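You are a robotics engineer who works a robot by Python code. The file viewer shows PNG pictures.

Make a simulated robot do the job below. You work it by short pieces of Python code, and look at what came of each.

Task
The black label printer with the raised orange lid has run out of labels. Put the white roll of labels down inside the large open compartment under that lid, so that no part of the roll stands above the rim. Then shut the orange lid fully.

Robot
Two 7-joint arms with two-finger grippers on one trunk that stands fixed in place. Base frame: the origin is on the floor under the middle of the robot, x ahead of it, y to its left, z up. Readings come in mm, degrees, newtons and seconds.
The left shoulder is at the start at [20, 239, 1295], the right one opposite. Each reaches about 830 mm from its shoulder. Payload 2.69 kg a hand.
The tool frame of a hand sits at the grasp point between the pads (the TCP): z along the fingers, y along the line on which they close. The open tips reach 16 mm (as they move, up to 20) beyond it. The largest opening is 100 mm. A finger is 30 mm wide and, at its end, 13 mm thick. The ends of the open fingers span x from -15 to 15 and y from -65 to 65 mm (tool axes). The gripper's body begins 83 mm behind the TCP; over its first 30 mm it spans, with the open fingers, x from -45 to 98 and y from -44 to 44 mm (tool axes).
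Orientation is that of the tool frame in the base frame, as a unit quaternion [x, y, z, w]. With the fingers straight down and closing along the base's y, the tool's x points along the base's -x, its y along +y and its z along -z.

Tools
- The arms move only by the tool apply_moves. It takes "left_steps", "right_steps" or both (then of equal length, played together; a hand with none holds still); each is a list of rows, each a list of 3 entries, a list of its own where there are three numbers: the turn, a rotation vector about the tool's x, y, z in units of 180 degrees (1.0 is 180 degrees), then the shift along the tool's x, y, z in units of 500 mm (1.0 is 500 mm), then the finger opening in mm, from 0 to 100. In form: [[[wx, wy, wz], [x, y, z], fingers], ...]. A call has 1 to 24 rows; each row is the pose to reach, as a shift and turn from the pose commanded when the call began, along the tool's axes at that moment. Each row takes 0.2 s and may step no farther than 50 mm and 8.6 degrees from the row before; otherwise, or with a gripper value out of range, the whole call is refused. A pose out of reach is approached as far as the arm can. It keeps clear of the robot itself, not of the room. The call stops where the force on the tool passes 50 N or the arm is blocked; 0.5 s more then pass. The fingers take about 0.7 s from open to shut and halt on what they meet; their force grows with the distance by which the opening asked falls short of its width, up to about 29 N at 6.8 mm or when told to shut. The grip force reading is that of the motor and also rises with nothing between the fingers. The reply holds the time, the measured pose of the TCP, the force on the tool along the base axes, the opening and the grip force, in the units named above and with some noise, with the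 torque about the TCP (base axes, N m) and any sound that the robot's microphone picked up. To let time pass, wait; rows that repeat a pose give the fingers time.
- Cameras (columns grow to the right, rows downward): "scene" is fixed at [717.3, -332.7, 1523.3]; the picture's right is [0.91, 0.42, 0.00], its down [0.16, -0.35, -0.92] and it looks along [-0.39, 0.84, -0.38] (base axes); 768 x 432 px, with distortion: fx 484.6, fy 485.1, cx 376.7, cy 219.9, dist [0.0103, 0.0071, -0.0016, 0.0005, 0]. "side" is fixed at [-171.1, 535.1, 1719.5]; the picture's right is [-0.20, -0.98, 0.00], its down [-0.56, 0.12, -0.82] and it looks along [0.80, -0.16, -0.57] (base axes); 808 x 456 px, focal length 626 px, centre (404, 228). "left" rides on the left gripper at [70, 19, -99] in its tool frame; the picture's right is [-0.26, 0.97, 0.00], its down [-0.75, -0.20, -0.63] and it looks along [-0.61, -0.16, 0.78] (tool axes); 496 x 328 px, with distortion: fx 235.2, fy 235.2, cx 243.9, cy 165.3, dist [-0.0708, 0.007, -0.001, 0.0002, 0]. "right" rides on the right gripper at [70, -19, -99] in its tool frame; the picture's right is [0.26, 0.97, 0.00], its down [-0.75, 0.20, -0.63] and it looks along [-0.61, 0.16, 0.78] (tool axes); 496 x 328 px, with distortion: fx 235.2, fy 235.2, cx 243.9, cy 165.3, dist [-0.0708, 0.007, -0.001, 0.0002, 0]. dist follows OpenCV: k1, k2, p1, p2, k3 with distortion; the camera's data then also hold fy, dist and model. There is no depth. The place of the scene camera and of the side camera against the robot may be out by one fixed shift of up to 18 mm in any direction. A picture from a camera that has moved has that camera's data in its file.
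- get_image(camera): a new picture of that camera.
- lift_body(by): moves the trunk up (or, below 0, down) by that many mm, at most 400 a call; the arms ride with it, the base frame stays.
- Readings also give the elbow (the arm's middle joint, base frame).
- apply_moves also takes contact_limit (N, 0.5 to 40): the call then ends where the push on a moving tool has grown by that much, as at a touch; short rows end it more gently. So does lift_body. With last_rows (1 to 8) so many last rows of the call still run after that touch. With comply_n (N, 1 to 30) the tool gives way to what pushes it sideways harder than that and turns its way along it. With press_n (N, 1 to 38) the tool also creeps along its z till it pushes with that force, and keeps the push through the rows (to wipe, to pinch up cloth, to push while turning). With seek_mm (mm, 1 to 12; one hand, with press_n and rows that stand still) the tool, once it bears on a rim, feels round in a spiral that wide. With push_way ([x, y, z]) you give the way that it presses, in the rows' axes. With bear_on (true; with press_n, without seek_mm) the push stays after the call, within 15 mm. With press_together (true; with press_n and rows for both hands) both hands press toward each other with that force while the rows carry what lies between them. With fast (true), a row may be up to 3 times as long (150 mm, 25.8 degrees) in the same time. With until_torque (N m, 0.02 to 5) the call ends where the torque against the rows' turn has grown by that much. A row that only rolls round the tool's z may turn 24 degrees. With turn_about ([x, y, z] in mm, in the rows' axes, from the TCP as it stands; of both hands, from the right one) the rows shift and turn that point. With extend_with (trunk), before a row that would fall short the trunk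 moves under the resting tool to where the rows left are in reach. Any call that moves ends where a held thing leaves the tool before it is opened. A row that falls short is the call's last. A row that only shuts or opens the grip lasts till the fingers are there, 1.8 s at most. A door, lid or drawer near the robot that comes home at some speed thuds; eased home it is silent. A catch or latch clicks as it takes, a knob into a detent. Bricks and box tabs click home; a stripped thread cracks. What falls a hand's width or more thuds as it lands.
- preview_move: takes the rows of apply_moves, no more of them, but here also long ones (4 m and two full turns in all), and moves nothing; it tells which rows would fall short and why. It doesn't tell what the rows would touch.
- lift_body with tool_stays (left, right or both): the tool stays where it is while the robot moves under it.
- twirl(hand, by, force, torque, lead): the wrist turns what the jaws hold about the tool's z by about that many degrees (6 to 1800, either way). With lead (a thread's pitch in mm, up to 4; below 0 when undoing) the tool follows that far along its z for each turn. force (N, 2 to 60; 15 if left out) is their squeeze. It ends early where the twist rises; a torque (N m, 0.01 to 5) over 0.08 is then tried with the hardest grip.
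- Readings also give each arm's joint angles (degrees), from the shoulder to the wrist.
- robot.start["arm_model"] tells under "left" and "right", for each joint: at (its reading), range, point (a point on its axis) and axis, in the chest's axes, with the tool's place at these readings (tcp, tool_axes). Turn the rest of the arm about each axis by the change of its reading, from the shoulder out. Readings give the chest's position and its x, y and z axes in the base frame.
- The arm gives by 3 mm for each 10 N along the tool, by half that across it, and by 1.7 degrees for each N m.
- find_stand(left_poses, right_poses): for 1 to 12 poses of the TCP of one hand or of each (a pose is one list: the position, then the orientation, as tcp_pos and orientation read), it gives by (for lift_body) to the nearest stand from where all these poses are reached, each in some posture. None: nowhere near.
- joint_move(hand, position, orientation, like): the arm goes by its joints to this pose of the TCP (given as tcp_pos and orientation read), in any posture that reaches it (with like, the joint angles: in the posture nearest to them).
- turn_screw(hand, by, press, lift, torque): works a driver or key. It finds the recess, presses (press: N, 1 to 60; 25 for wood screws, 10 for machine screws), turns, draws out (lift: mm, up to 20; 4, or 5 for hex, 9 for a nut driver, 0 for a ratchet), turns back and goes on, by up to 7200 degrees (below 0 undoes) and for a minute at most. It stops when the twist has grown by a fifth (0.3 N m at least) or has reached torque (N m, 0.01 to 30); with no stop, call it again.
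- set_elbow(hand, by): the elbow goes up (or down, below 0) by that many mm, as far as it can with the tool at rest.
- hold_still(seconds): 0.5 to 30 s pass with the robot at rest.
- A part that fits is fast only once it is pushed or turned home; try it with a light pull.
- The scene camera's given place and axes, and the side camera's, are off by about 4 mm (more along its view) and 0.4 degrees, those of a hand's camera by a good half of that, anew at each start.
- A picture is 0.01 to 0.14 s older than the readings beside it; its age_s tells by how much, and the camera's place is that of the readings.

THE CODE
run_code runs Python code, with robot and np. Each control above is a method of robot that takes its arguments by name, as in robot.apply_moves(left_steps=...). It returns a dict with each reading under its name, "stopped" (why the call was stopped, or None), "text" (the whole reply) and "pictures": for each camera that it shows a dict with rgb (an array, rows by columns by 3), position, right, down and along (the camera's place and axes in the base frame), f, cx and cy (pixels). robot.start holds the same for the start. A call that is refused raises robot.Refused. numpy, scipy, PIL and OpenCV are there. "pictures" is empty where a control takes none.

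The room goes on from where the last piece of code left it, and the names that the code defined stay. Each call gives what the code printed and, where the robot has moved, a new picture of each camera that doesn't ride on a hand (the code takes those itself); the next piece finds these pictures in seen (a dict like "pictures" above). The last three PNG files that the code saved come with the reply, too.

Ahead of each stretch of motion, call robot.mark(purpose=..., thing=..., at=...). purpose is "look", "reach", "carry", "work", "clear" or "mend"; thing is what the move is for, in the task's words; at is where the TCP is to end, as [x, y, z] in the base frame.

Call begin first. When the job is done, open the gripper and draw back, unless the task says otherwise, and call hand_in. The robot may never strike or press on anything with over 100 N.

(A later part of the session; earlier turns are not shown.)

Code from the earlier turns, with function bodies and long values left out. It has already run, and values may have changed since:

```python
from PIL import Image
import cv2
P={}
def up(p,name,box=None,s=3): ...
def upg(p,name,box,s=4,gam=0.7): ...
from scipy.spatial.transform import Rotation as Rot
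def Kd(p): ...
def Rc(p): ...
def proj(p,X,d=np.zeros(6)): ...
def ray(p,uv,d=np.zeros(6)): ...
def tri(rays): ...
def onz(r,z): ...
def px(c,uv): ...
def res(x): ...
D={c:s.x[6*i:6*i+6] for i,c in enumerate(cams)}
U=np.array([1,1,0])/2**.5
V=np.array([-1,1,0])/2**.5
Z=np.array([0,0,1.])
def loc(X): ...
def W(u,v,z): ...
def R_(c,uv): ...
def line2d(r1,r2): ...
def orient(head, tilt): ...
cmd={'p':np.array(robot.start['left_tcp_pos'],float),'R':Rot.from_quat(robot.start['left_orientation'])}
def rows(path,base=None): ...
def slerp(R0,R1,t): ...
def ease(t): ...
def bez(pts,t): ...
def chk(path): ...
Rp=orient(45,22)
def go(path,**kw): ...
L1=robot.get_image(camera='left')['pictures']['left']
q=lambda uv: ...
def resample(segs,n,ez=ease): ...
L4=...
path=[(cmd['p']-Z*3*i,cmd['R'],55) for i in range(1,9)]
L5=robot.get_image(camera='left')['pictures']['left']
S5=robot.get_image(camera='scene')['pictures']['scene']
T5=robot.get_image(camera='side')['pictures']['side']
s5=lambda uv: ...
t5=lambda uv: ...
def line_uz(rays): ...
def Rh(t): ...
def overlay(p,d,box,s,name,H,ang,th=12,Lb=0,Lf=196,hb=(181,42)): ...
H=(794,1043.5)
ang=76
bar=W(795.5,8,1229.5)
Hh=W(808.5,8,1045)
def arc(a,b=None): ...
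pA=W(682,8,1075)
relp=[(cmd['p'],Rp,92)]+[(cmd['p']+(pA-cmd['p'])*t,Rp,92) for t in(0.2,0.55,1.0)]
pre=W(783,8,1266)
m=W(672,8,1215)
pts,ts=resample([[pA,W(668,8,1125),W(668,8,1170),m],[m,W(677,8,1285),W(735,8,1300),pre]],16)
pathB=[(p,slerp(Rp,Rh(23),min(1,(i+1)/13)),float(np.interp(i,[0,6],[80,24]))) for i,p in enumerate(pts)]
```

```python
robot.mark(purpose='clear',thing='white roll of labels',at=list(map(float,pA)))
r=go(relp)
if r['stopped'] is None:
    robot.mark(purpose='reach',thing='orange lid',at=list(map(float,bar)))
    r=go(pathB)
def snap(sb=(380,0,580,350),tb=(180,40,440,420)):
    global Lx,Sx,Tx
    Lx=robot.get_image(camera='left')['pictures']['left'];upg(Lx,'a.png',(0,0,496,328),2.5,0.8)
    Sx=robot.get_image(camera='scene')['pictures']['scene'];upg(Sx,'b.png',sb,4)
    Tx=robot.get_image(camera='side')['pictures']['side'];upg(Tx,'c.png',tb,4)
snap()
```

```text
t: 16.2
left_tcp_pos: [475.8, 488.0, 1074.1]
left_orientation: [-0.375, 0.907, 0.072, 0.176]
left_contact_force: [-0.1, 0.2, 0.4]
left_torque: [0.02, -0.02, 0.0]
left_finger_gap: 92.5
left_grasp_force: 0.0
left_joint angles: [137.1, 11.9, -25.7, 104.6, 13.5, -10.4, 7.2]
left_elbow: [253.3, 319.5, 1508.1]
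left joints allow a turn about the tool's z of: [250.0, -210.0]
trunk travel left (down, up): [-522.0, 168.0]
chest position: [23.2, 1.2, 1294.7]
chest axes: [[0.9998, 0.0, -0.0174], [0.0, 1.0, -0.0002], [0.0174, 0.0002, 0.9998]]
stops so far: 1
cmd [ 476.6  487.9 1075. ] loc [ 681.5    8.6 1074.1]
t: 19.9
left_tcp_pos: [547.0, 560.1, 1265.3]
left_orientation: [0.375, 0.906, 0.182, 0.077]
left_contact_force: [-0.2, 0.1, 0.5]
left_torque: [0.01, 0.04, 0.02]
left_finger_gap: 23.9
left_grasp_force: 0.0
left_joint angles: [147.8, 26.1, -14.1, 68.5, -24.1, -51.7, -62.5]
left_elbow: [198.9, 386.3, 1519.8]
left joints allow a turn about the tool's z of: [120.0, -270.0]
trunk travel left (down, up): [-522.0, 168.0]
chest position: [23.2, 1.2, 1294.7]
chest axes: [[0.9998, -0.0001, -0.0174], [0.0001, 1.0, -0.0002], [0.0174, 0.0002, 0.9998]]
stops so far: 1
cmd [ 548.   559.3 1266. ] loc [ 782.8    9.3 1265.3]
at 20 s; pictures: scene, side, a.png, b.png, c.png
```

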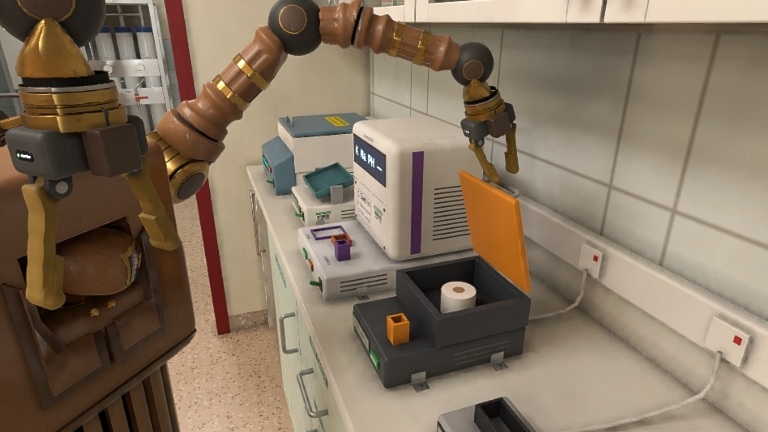

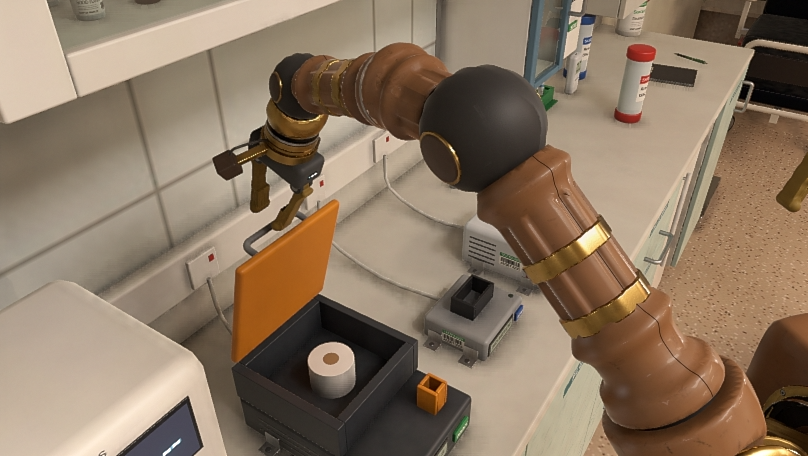

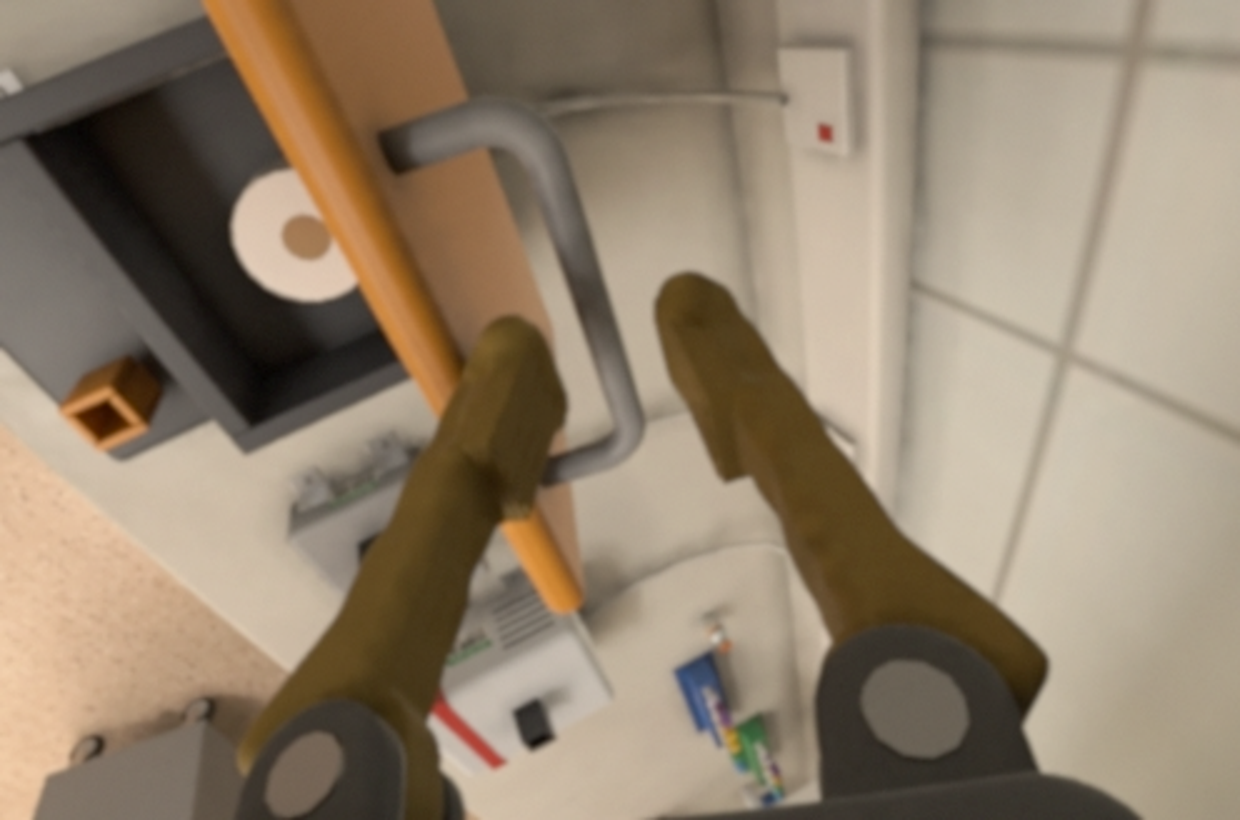

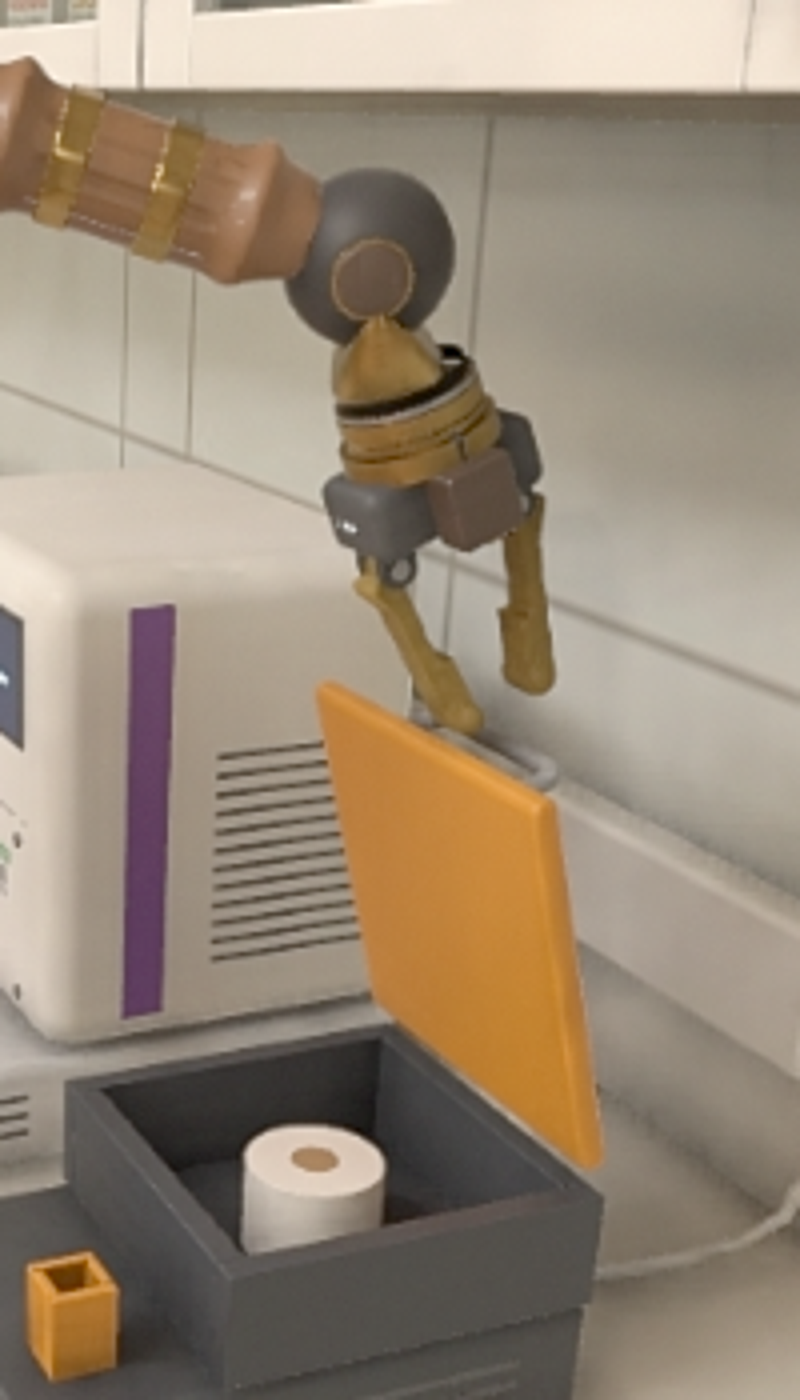

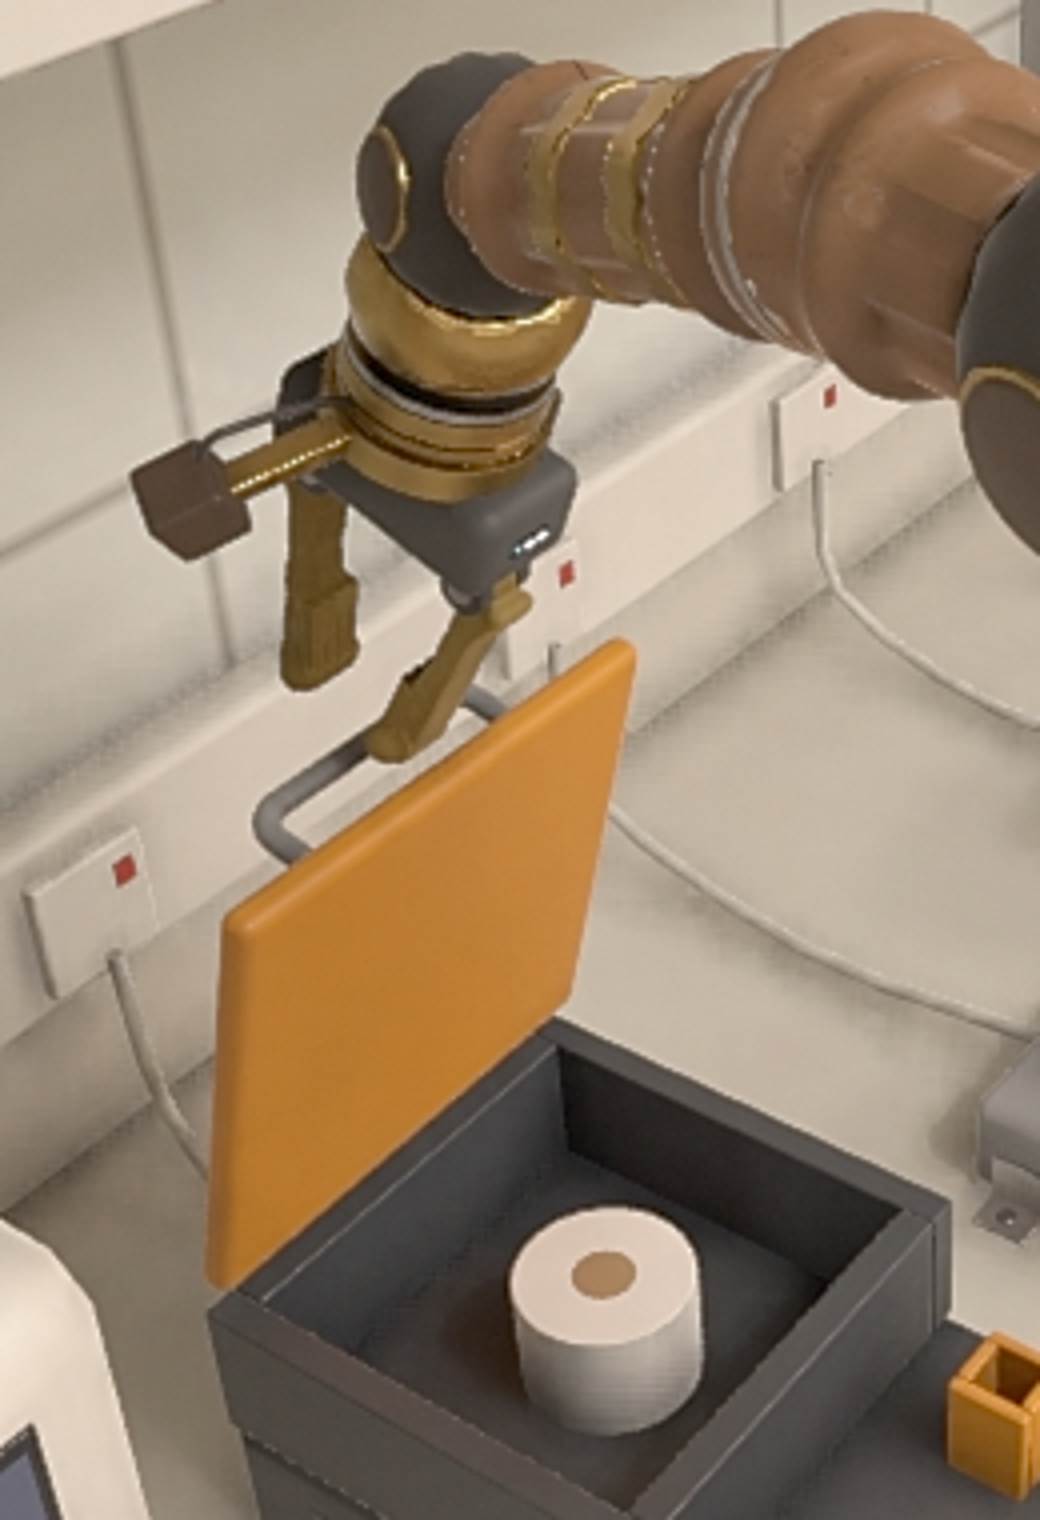

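```python
sx=lambda uv,o=(380,0): ray(Sx,np.array(uv)/4+o-np.array([.5,.5]),D['scene'])
tx=lambda uv,o=(180,40): ray(Tx,np.array(uv)/4+o-np.array([.5,.5]),D['side'])
X,e=tri([sx((315,1159)),tx((604,1275)),ray(Lx,q((307,237)))]);print('roll top',loc(X),e)
rb=[ray(Lx,q((572,240))),ray(Lx,q((608,350)))]
print('bar',line_uz(rb*3+[s5((820,122)),t5((240,205)),R_('left',(850,1010)),R_('right',(900,1152))]))
for uv in [(556,245),(589,235),(480,125),(590,462)]: print(loc(onz(ray(Lx,q(uv)),1229)))
print('post foot',loc(onz(ray(Lx,q((388,152))),1221)))
print('lid top',loc(onz(ray(Lx,q((350,265))),1234)),loc(onz(ray(Lx,q((400,240))),1235)))
```

```text
roll top [ 705.1    5.4 1018.5] [0.3, 0.5, 0.6]
bar (array([ 793.8, 1230.6]), [0.2, 0.0, 0.2, 0.0, 0.2, 0.0, 1.2, 1.0, 2.1, 0.4])
[ 789.9   28.3 1229. ]
[ 798.4   27.4 1229. ]
[ 782.8   58.7 1229. ]
[ 778.2  -38.4 1229. ]
post foot [ 763.3   59.1 1221. ]
lid top [ 746.3   43.9 1234. ] [ 757.8   44.9 1235. ]
at 20 s; pictures: none, as the robot has not moved
```

```python
bar=W(794.5,8.5,1230)
def hp(a,t,off=2): 
    R=Rh(t);return arc(a)-R.apply([0,0,off]),R
p1,R1=hp(0,19)
path=[(cmd['p']+(p1-cmd['p'])*ease(i/5),slerp(cmd['R'],R1,ease(i/5)),24) for i in range(1,6)]
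r=go(path)
if r['stopped'] is None and np.linalg.norm(r['left_contact_force'])<4:
    r=go([(p1,R1,0)])
snap()
```

```text
t: 21.4
left_tcp_pos: [552.9, 568.0, 1232.2]
left_orientation: [0.379, 0.911, 0.149, 0.062]
left_contact_force: [0.5, -0.1, 1.4]
left_torque: [-0.03, 0.01, 0.04]
left_finger_gap: 23.9
left_grasp_force: 0.1
left_joint angles: [141.6, 28.9, -11.7, 62.9, -22.6, -54.6, -64.8]
left_elbow: [214.5, 398.6, 1495.7]
left joints allow a turn about the tool's z of: [120.0, -270.0]
trunk travel left (down, up): [-522.0, 168.0]
chest position: [23.1, 1.0, 1294.7]
chest axes: [[0.9999, -0.0001, -0.0173], [0.0001, 1.0, 0.0], [0.0173, 0.0, 0.9999]]
stops so far: 1
cmd [ 555.3  567.3 1231.9] loc [ 792.6   10.7 1232.2]
t: 22.5
left_tcp_pos: [553.6, 569.1, 1231.0]
left_orientation: [0.381, 0.91, 0.151, 0.066]
left_contact_force: [-1.7, -0.6, -0.5]
left_mean force: [-0.11, -0.22, -0.22]
left_torque: [0.05, 0.01, -0.18]
left_finger_gap: 3.2
left_grasp_force: 25.6
left_joint angles: [141.8, 29.0, -11.7, 63.3, -22.8, -54.0, -65.0]
left_elbow: [216.1, 401.6, 1493.7]
left joints allow a turn about the tool's z of: [120.0, -270.0]
trunk travel left (down, up): [-522.0, 168.0]
chest position: [23.1, 1.3, 1294.7]
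chest axes: [[0.9999, -0.0001, -0.0173], [0.0, 1.0, -0.0003], [0.0173, 0.0003, 0.9999]]
stops so far: 1
cmd [ 555.3  567.3 1231.9] loc [ 793.9   11.  1231. ]
at 22 s; pictures: scene, side, a.png, b.png, c.png
```

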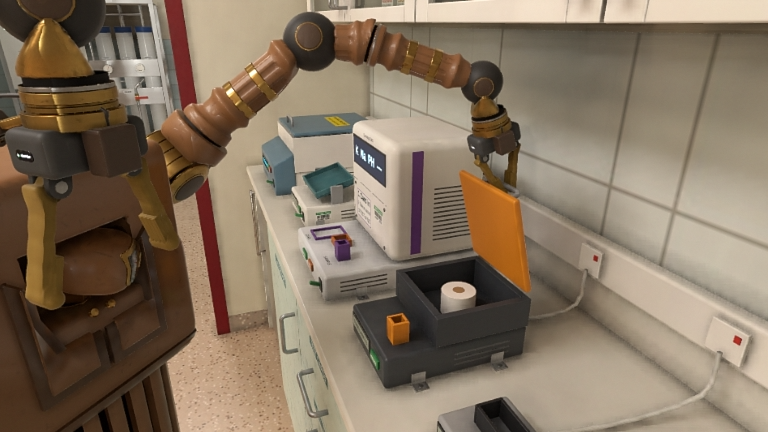

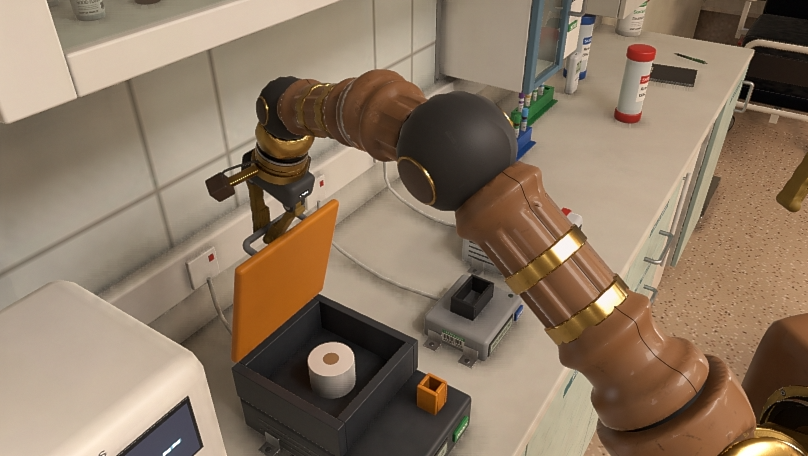

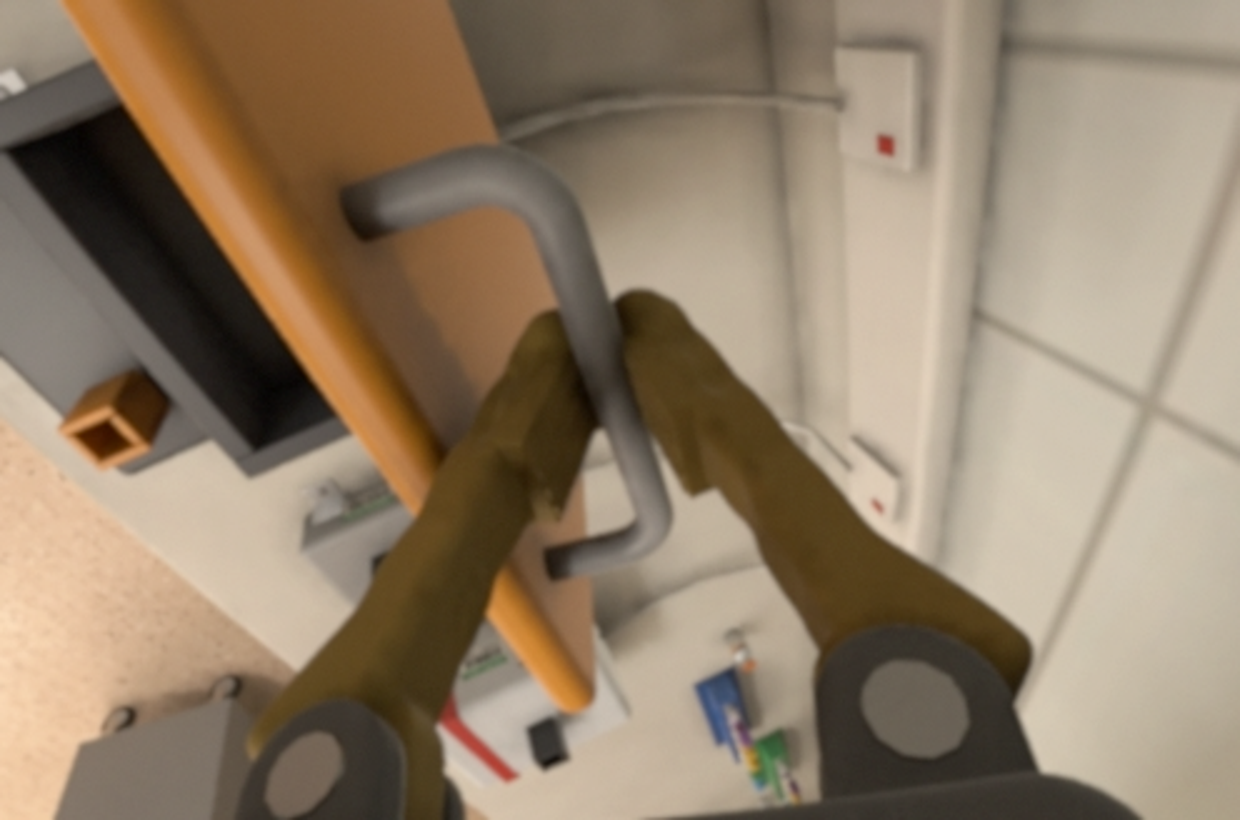

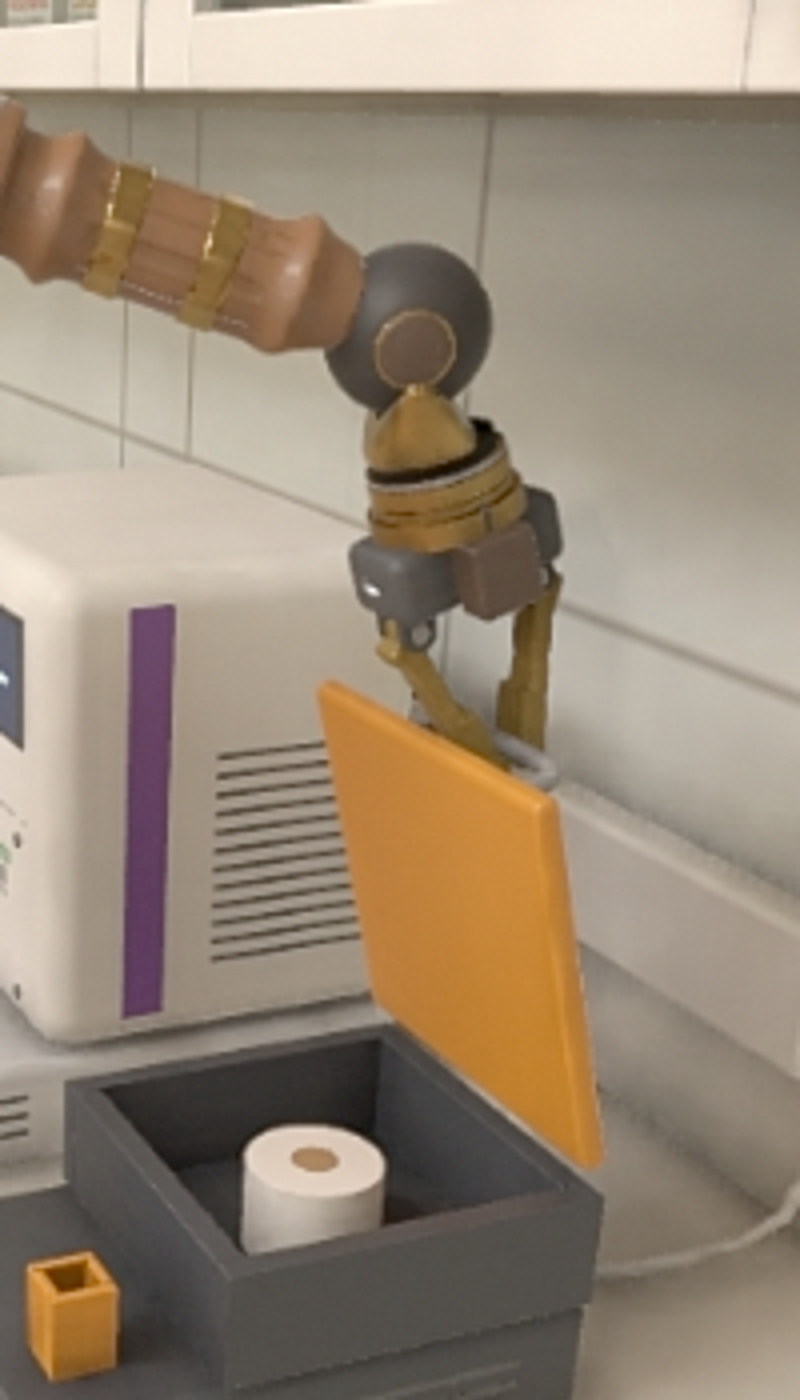

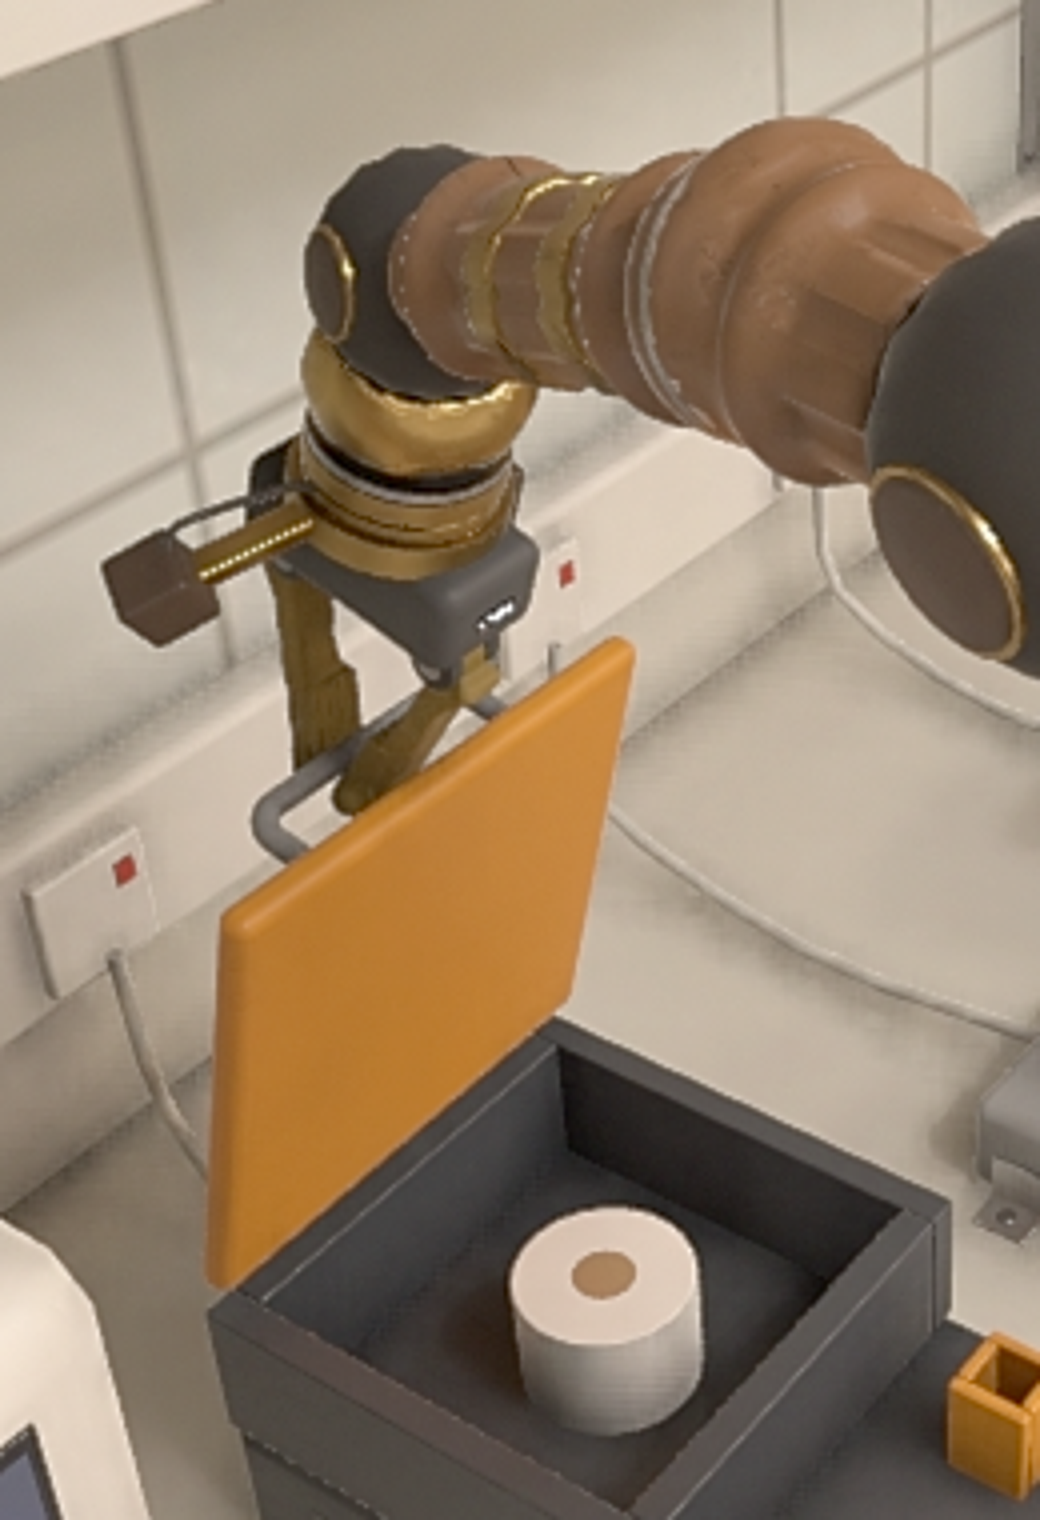

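```python
tl=lambda a: 19+a*0.17
robot.mark(purpose='work',thing='orange lid',at=list(map(float,hp(76,tl(76))[0])))
def frt(r,a):
    F=np.array(r['left_contact_force']);er=arc(a)-Hh;er-=V*(er@V);er/=np.linalg.norm(er);et=np.cross(-V,er)
    print('radial',round(F@er,1),'tangent',round(F@et,1),'along',round(F@V,1));return F
r=go([hp(a,tl(a))+(0,) for a in (2,6,11,16,21,26,31,36,40)])
F=frt(r,40)
if r['stopped'] is None and np.linalg.norm(F)<14:
    r=go([hp(a,tl(a))+(0,) for a in (44,49,54,59,63,67,70)])
    F=frt(r,70)
snap((340,130,560,380),(200,150,480,456))
```

```text
t: 24.7
left_tcp_pos: [475.3, 492.0, 1179.0]
left_orientation: [0.374, 0.899, 0.208, 0.087]
left_contact_force: [1.8, 6.2, 0.0]
left_torque: [0.2, 0.03, -0.18]
left_finger_gap: 0.7
left_grasp_force: 25.1
left_joint angles: [154.3, 14.3, -22.9, 106.7, -27.4, -20.3, -48.5]
left_elbow: [179.3, 333.6, 1562.4]
left joints allow a turn about the tool's z of: [150.0, -290.0]
trunk travel left (down, up): [-522.0, 168.0]
chest position: [23.8, 1.4, 1295.0]
chest axes: [[0.9998, -0.0001, -0.0182], [0.0, 1.0, -0.0013], [0.0182, 0.0013, 0.9998]]
stops so far: 1
cmd [ 473.4  485.4 1179.5] loc [ 684.    11.8 1179. ]
radial -4.0 tangent -4.0 along 3.1
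t: 26.7
left_tcp_pos: [442.5, 457.6, 1097.7]
left_orientation: [0.369, 0.89, 0.247, 0.105]
left_contact_force: [7.9, 13.6, -0.5]
left_torque: [0.16, 0.07, -0.04]
left_finger_gap: 0.0
left_grasp_force: 24.4
left_joint angles: [141.9, 1.2, -27.8, 122.0, -23.7, 7.8, -39.4]
left_elbow: [238.3, 262.8, 1531.6]
left joints allow a turn about the tool's z of: [140.0, -340.0]
trunk travel left (down, up): [-522.0, 168.0]
chest position: [24.3, 3.1, 1294.0]
chest axes: [[0.9998, 0.0, -0.0185], [0.0, 1.0, -0.002], [0.0185, 0.002, 0.9998]]
stops so far: 1
cmd [ 438.6  450.7 1096.8] loc [ 636.5   10.7 1097.7]
radial -14.8 tangent -3.6 along 4.0
at 27 s; pictures: scene, side, a.png, b.png, c.png
```

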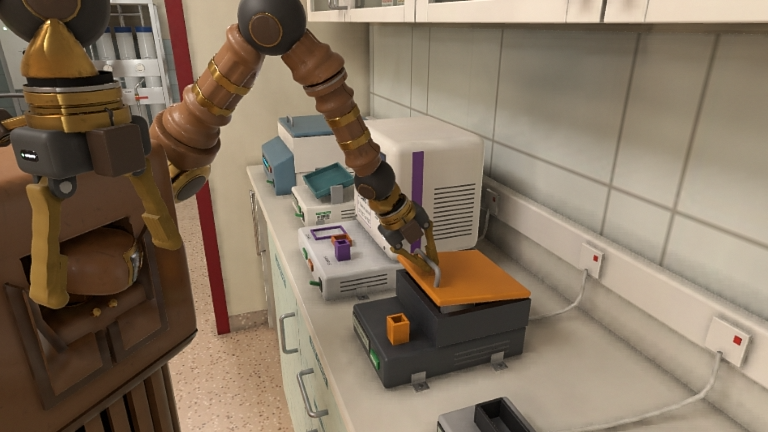

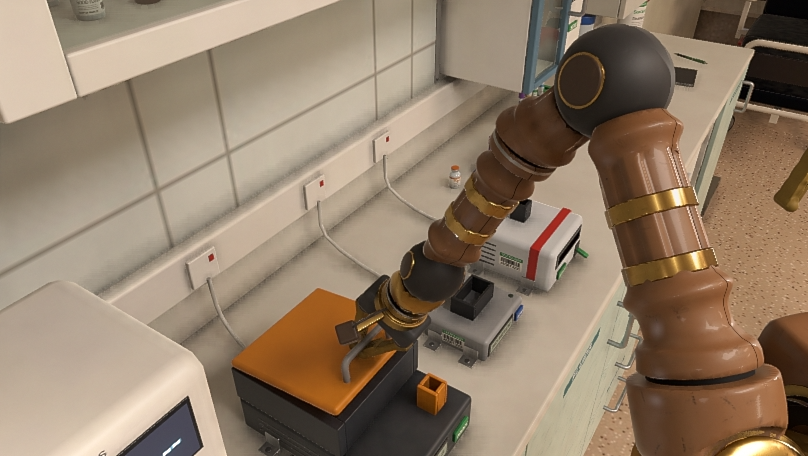

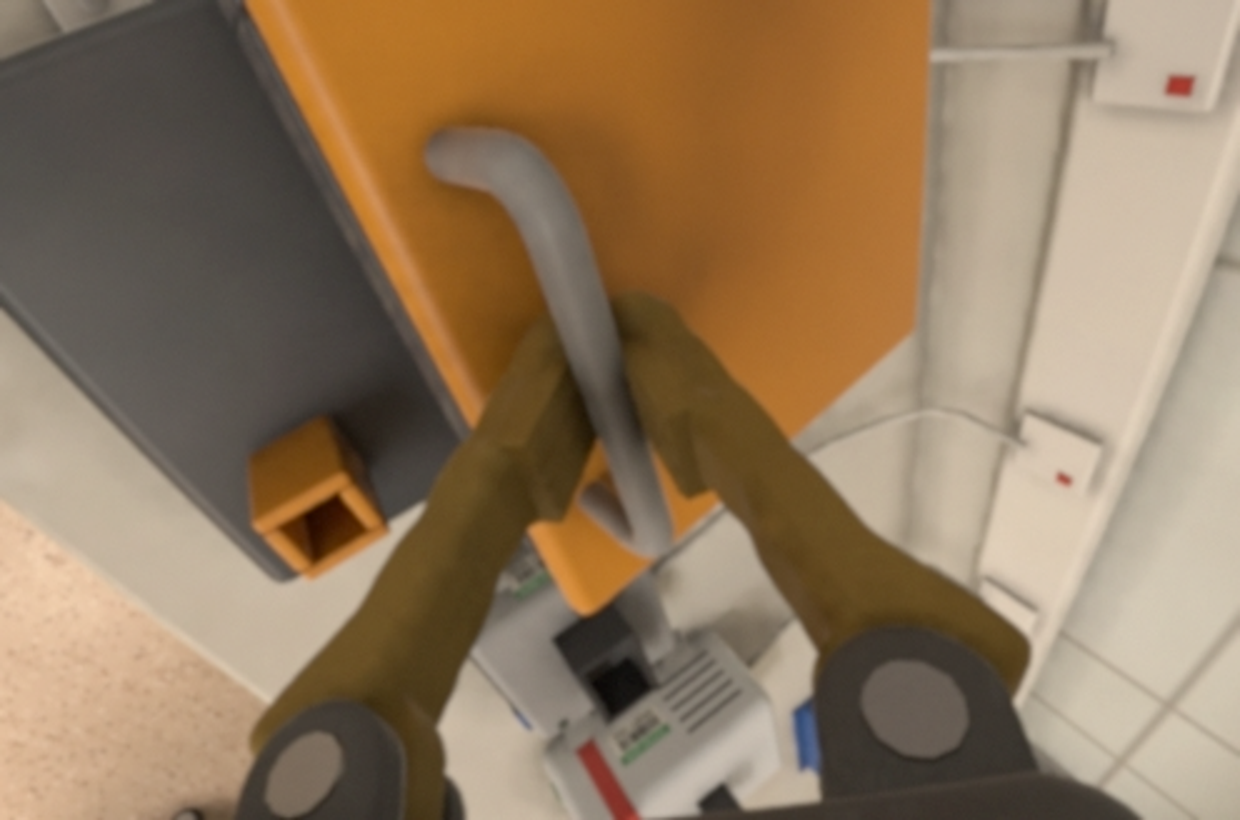

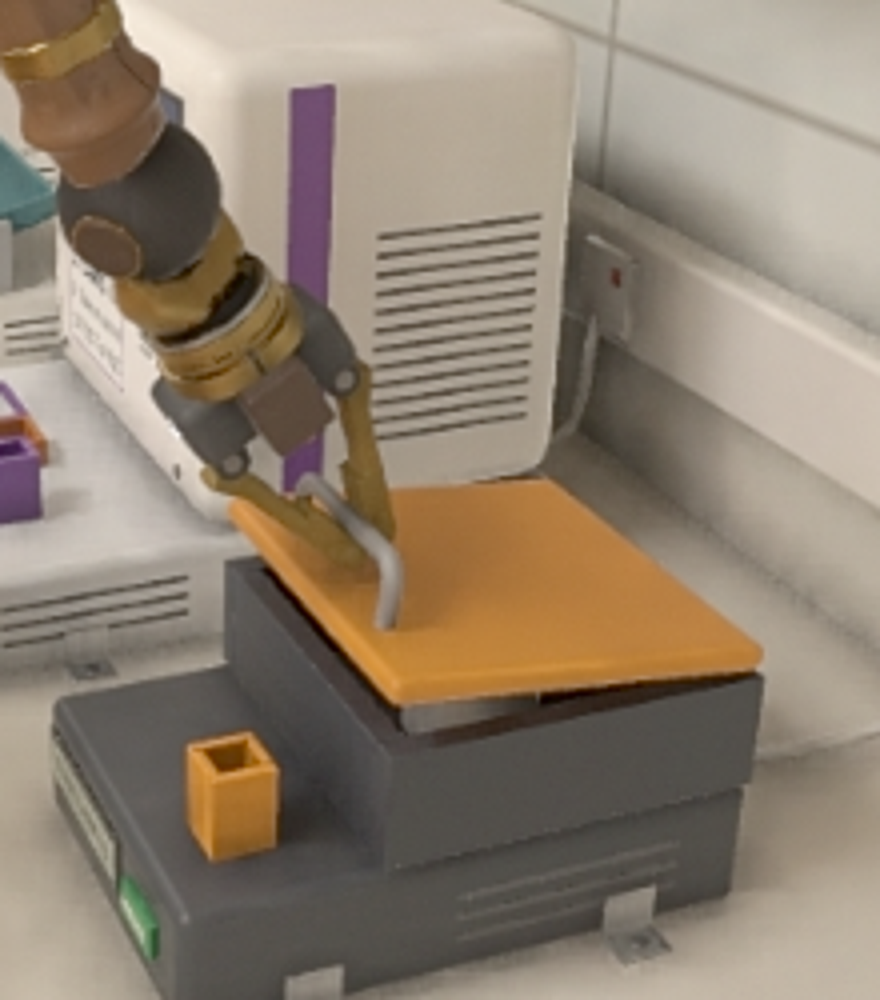

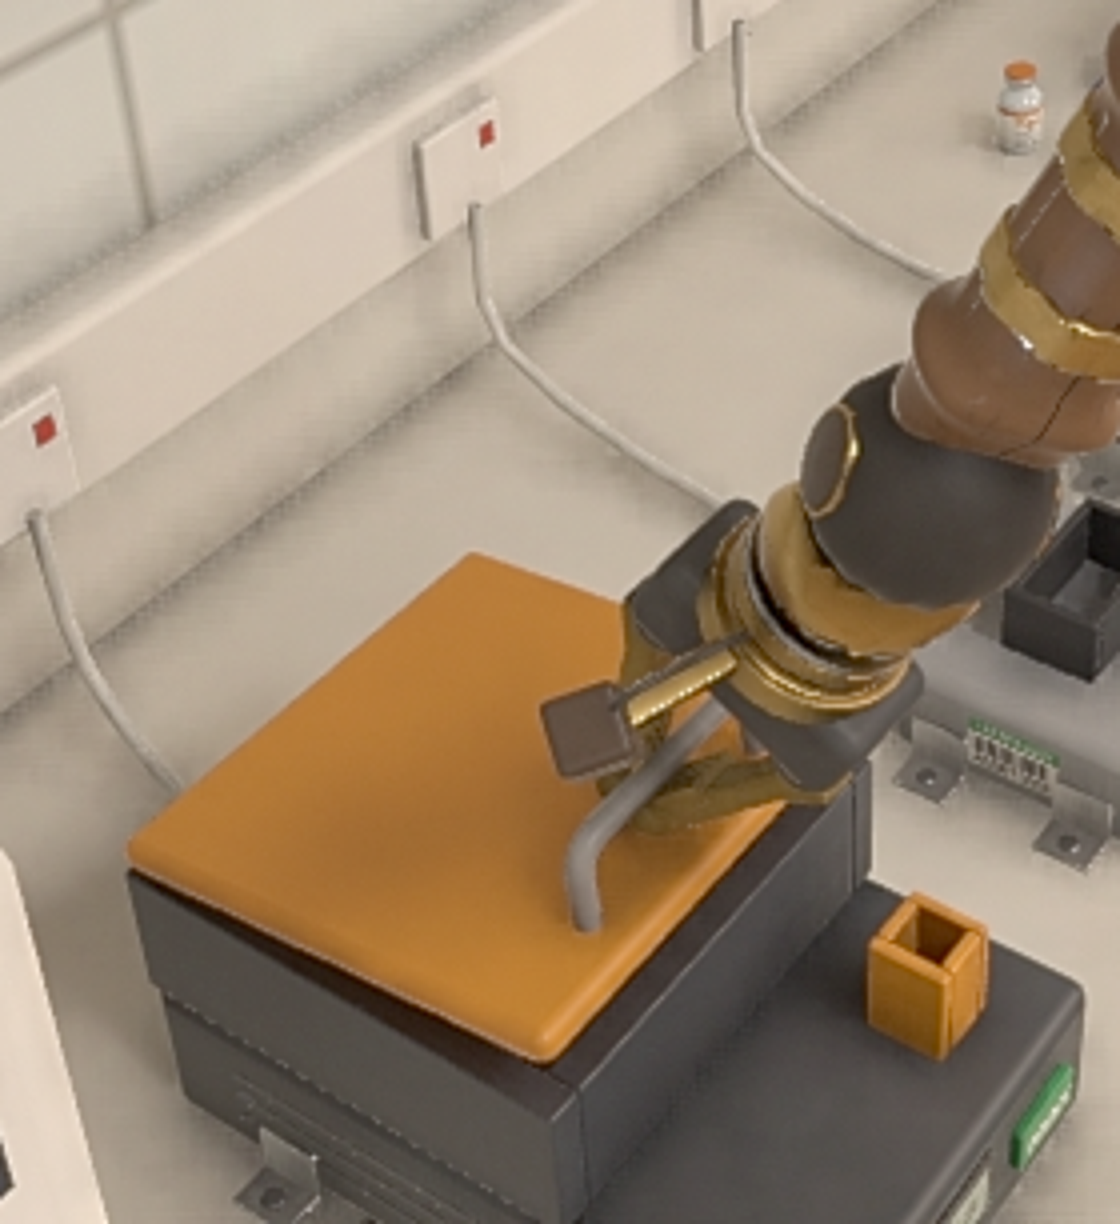

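```python
pm=W(636.5,9.5,1097.5)
path=[]
for i in range(1,14):
    p=arc(i*1.0,pm)-U*7*max(0,1-i/3)
    path.append((p,cmd['R'],0))
print([tuple(map(float,loc(p))) for p,_,_ in path])
r=go(path,contact_limit=10)
F=frt(r,77)
snap((340,130,560,380),(200,150,480,456))
```

```text
[(630.9, 9.5, 1094.5), (632.4, 9.5, 1091.5), (634.0, 9.5, 1088.4), (633.3, 9.5, 1085.4), (632.6, 9.5, 1082.3), (632.0, 9.5, 1079.2), (631.4, 9.5, 1076.1), (630.9, 9.5, 1073.1), (630.4, 9.5, 1069.9), (630.0, 9.5, 1066.8), (629.6, 9.5, 1063.7), (629.3, 9.5, 1060.6), (629.1, 9.5, 1057.5)]
t: 29.2
left_tcp_pos: [440.2, 454.0, 1075.3]
left_orientation: [0.371, 0.89, 0.244, 0.105]
left_contact_force: [2.7, 1.5, 0.4]
left_torque: [-0.03, 0.01, -0.02]
left_finger_gap: 0.0
left_grasp_force: 24.5
left_joint angles: [137.9, 1.2, -27.6, 121.6, -22.8, 10.8, -38.8]
left_elbow: [258.0, 258.6, 1514.8]
left joints allow a turn about the tool's z of: [120.0, -340.0]
trunk travel left (down, up): [-522.0, 168.0]
chest position: [22.4, -0.6, 1294.4]
chest axes: [[0.9998, 0.0, -0.0175], [0.0, 1.0, -0.0002], [0.0175, 0.0002, 0.9998]]
stops so far: 1
stopped in row 10 (left hand): the force on the tool changed by as much as was asked; the commanded pose now lies on the row's line, as far along as the tool got
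cmd [ 440.2  454.  1075.3] loc [ 632.3    9.8 1075.3]
radial -2.9 tangent -0.8 along -0.8
at 29 s; pictures: scene, side, a.png, b.png, c.png
```

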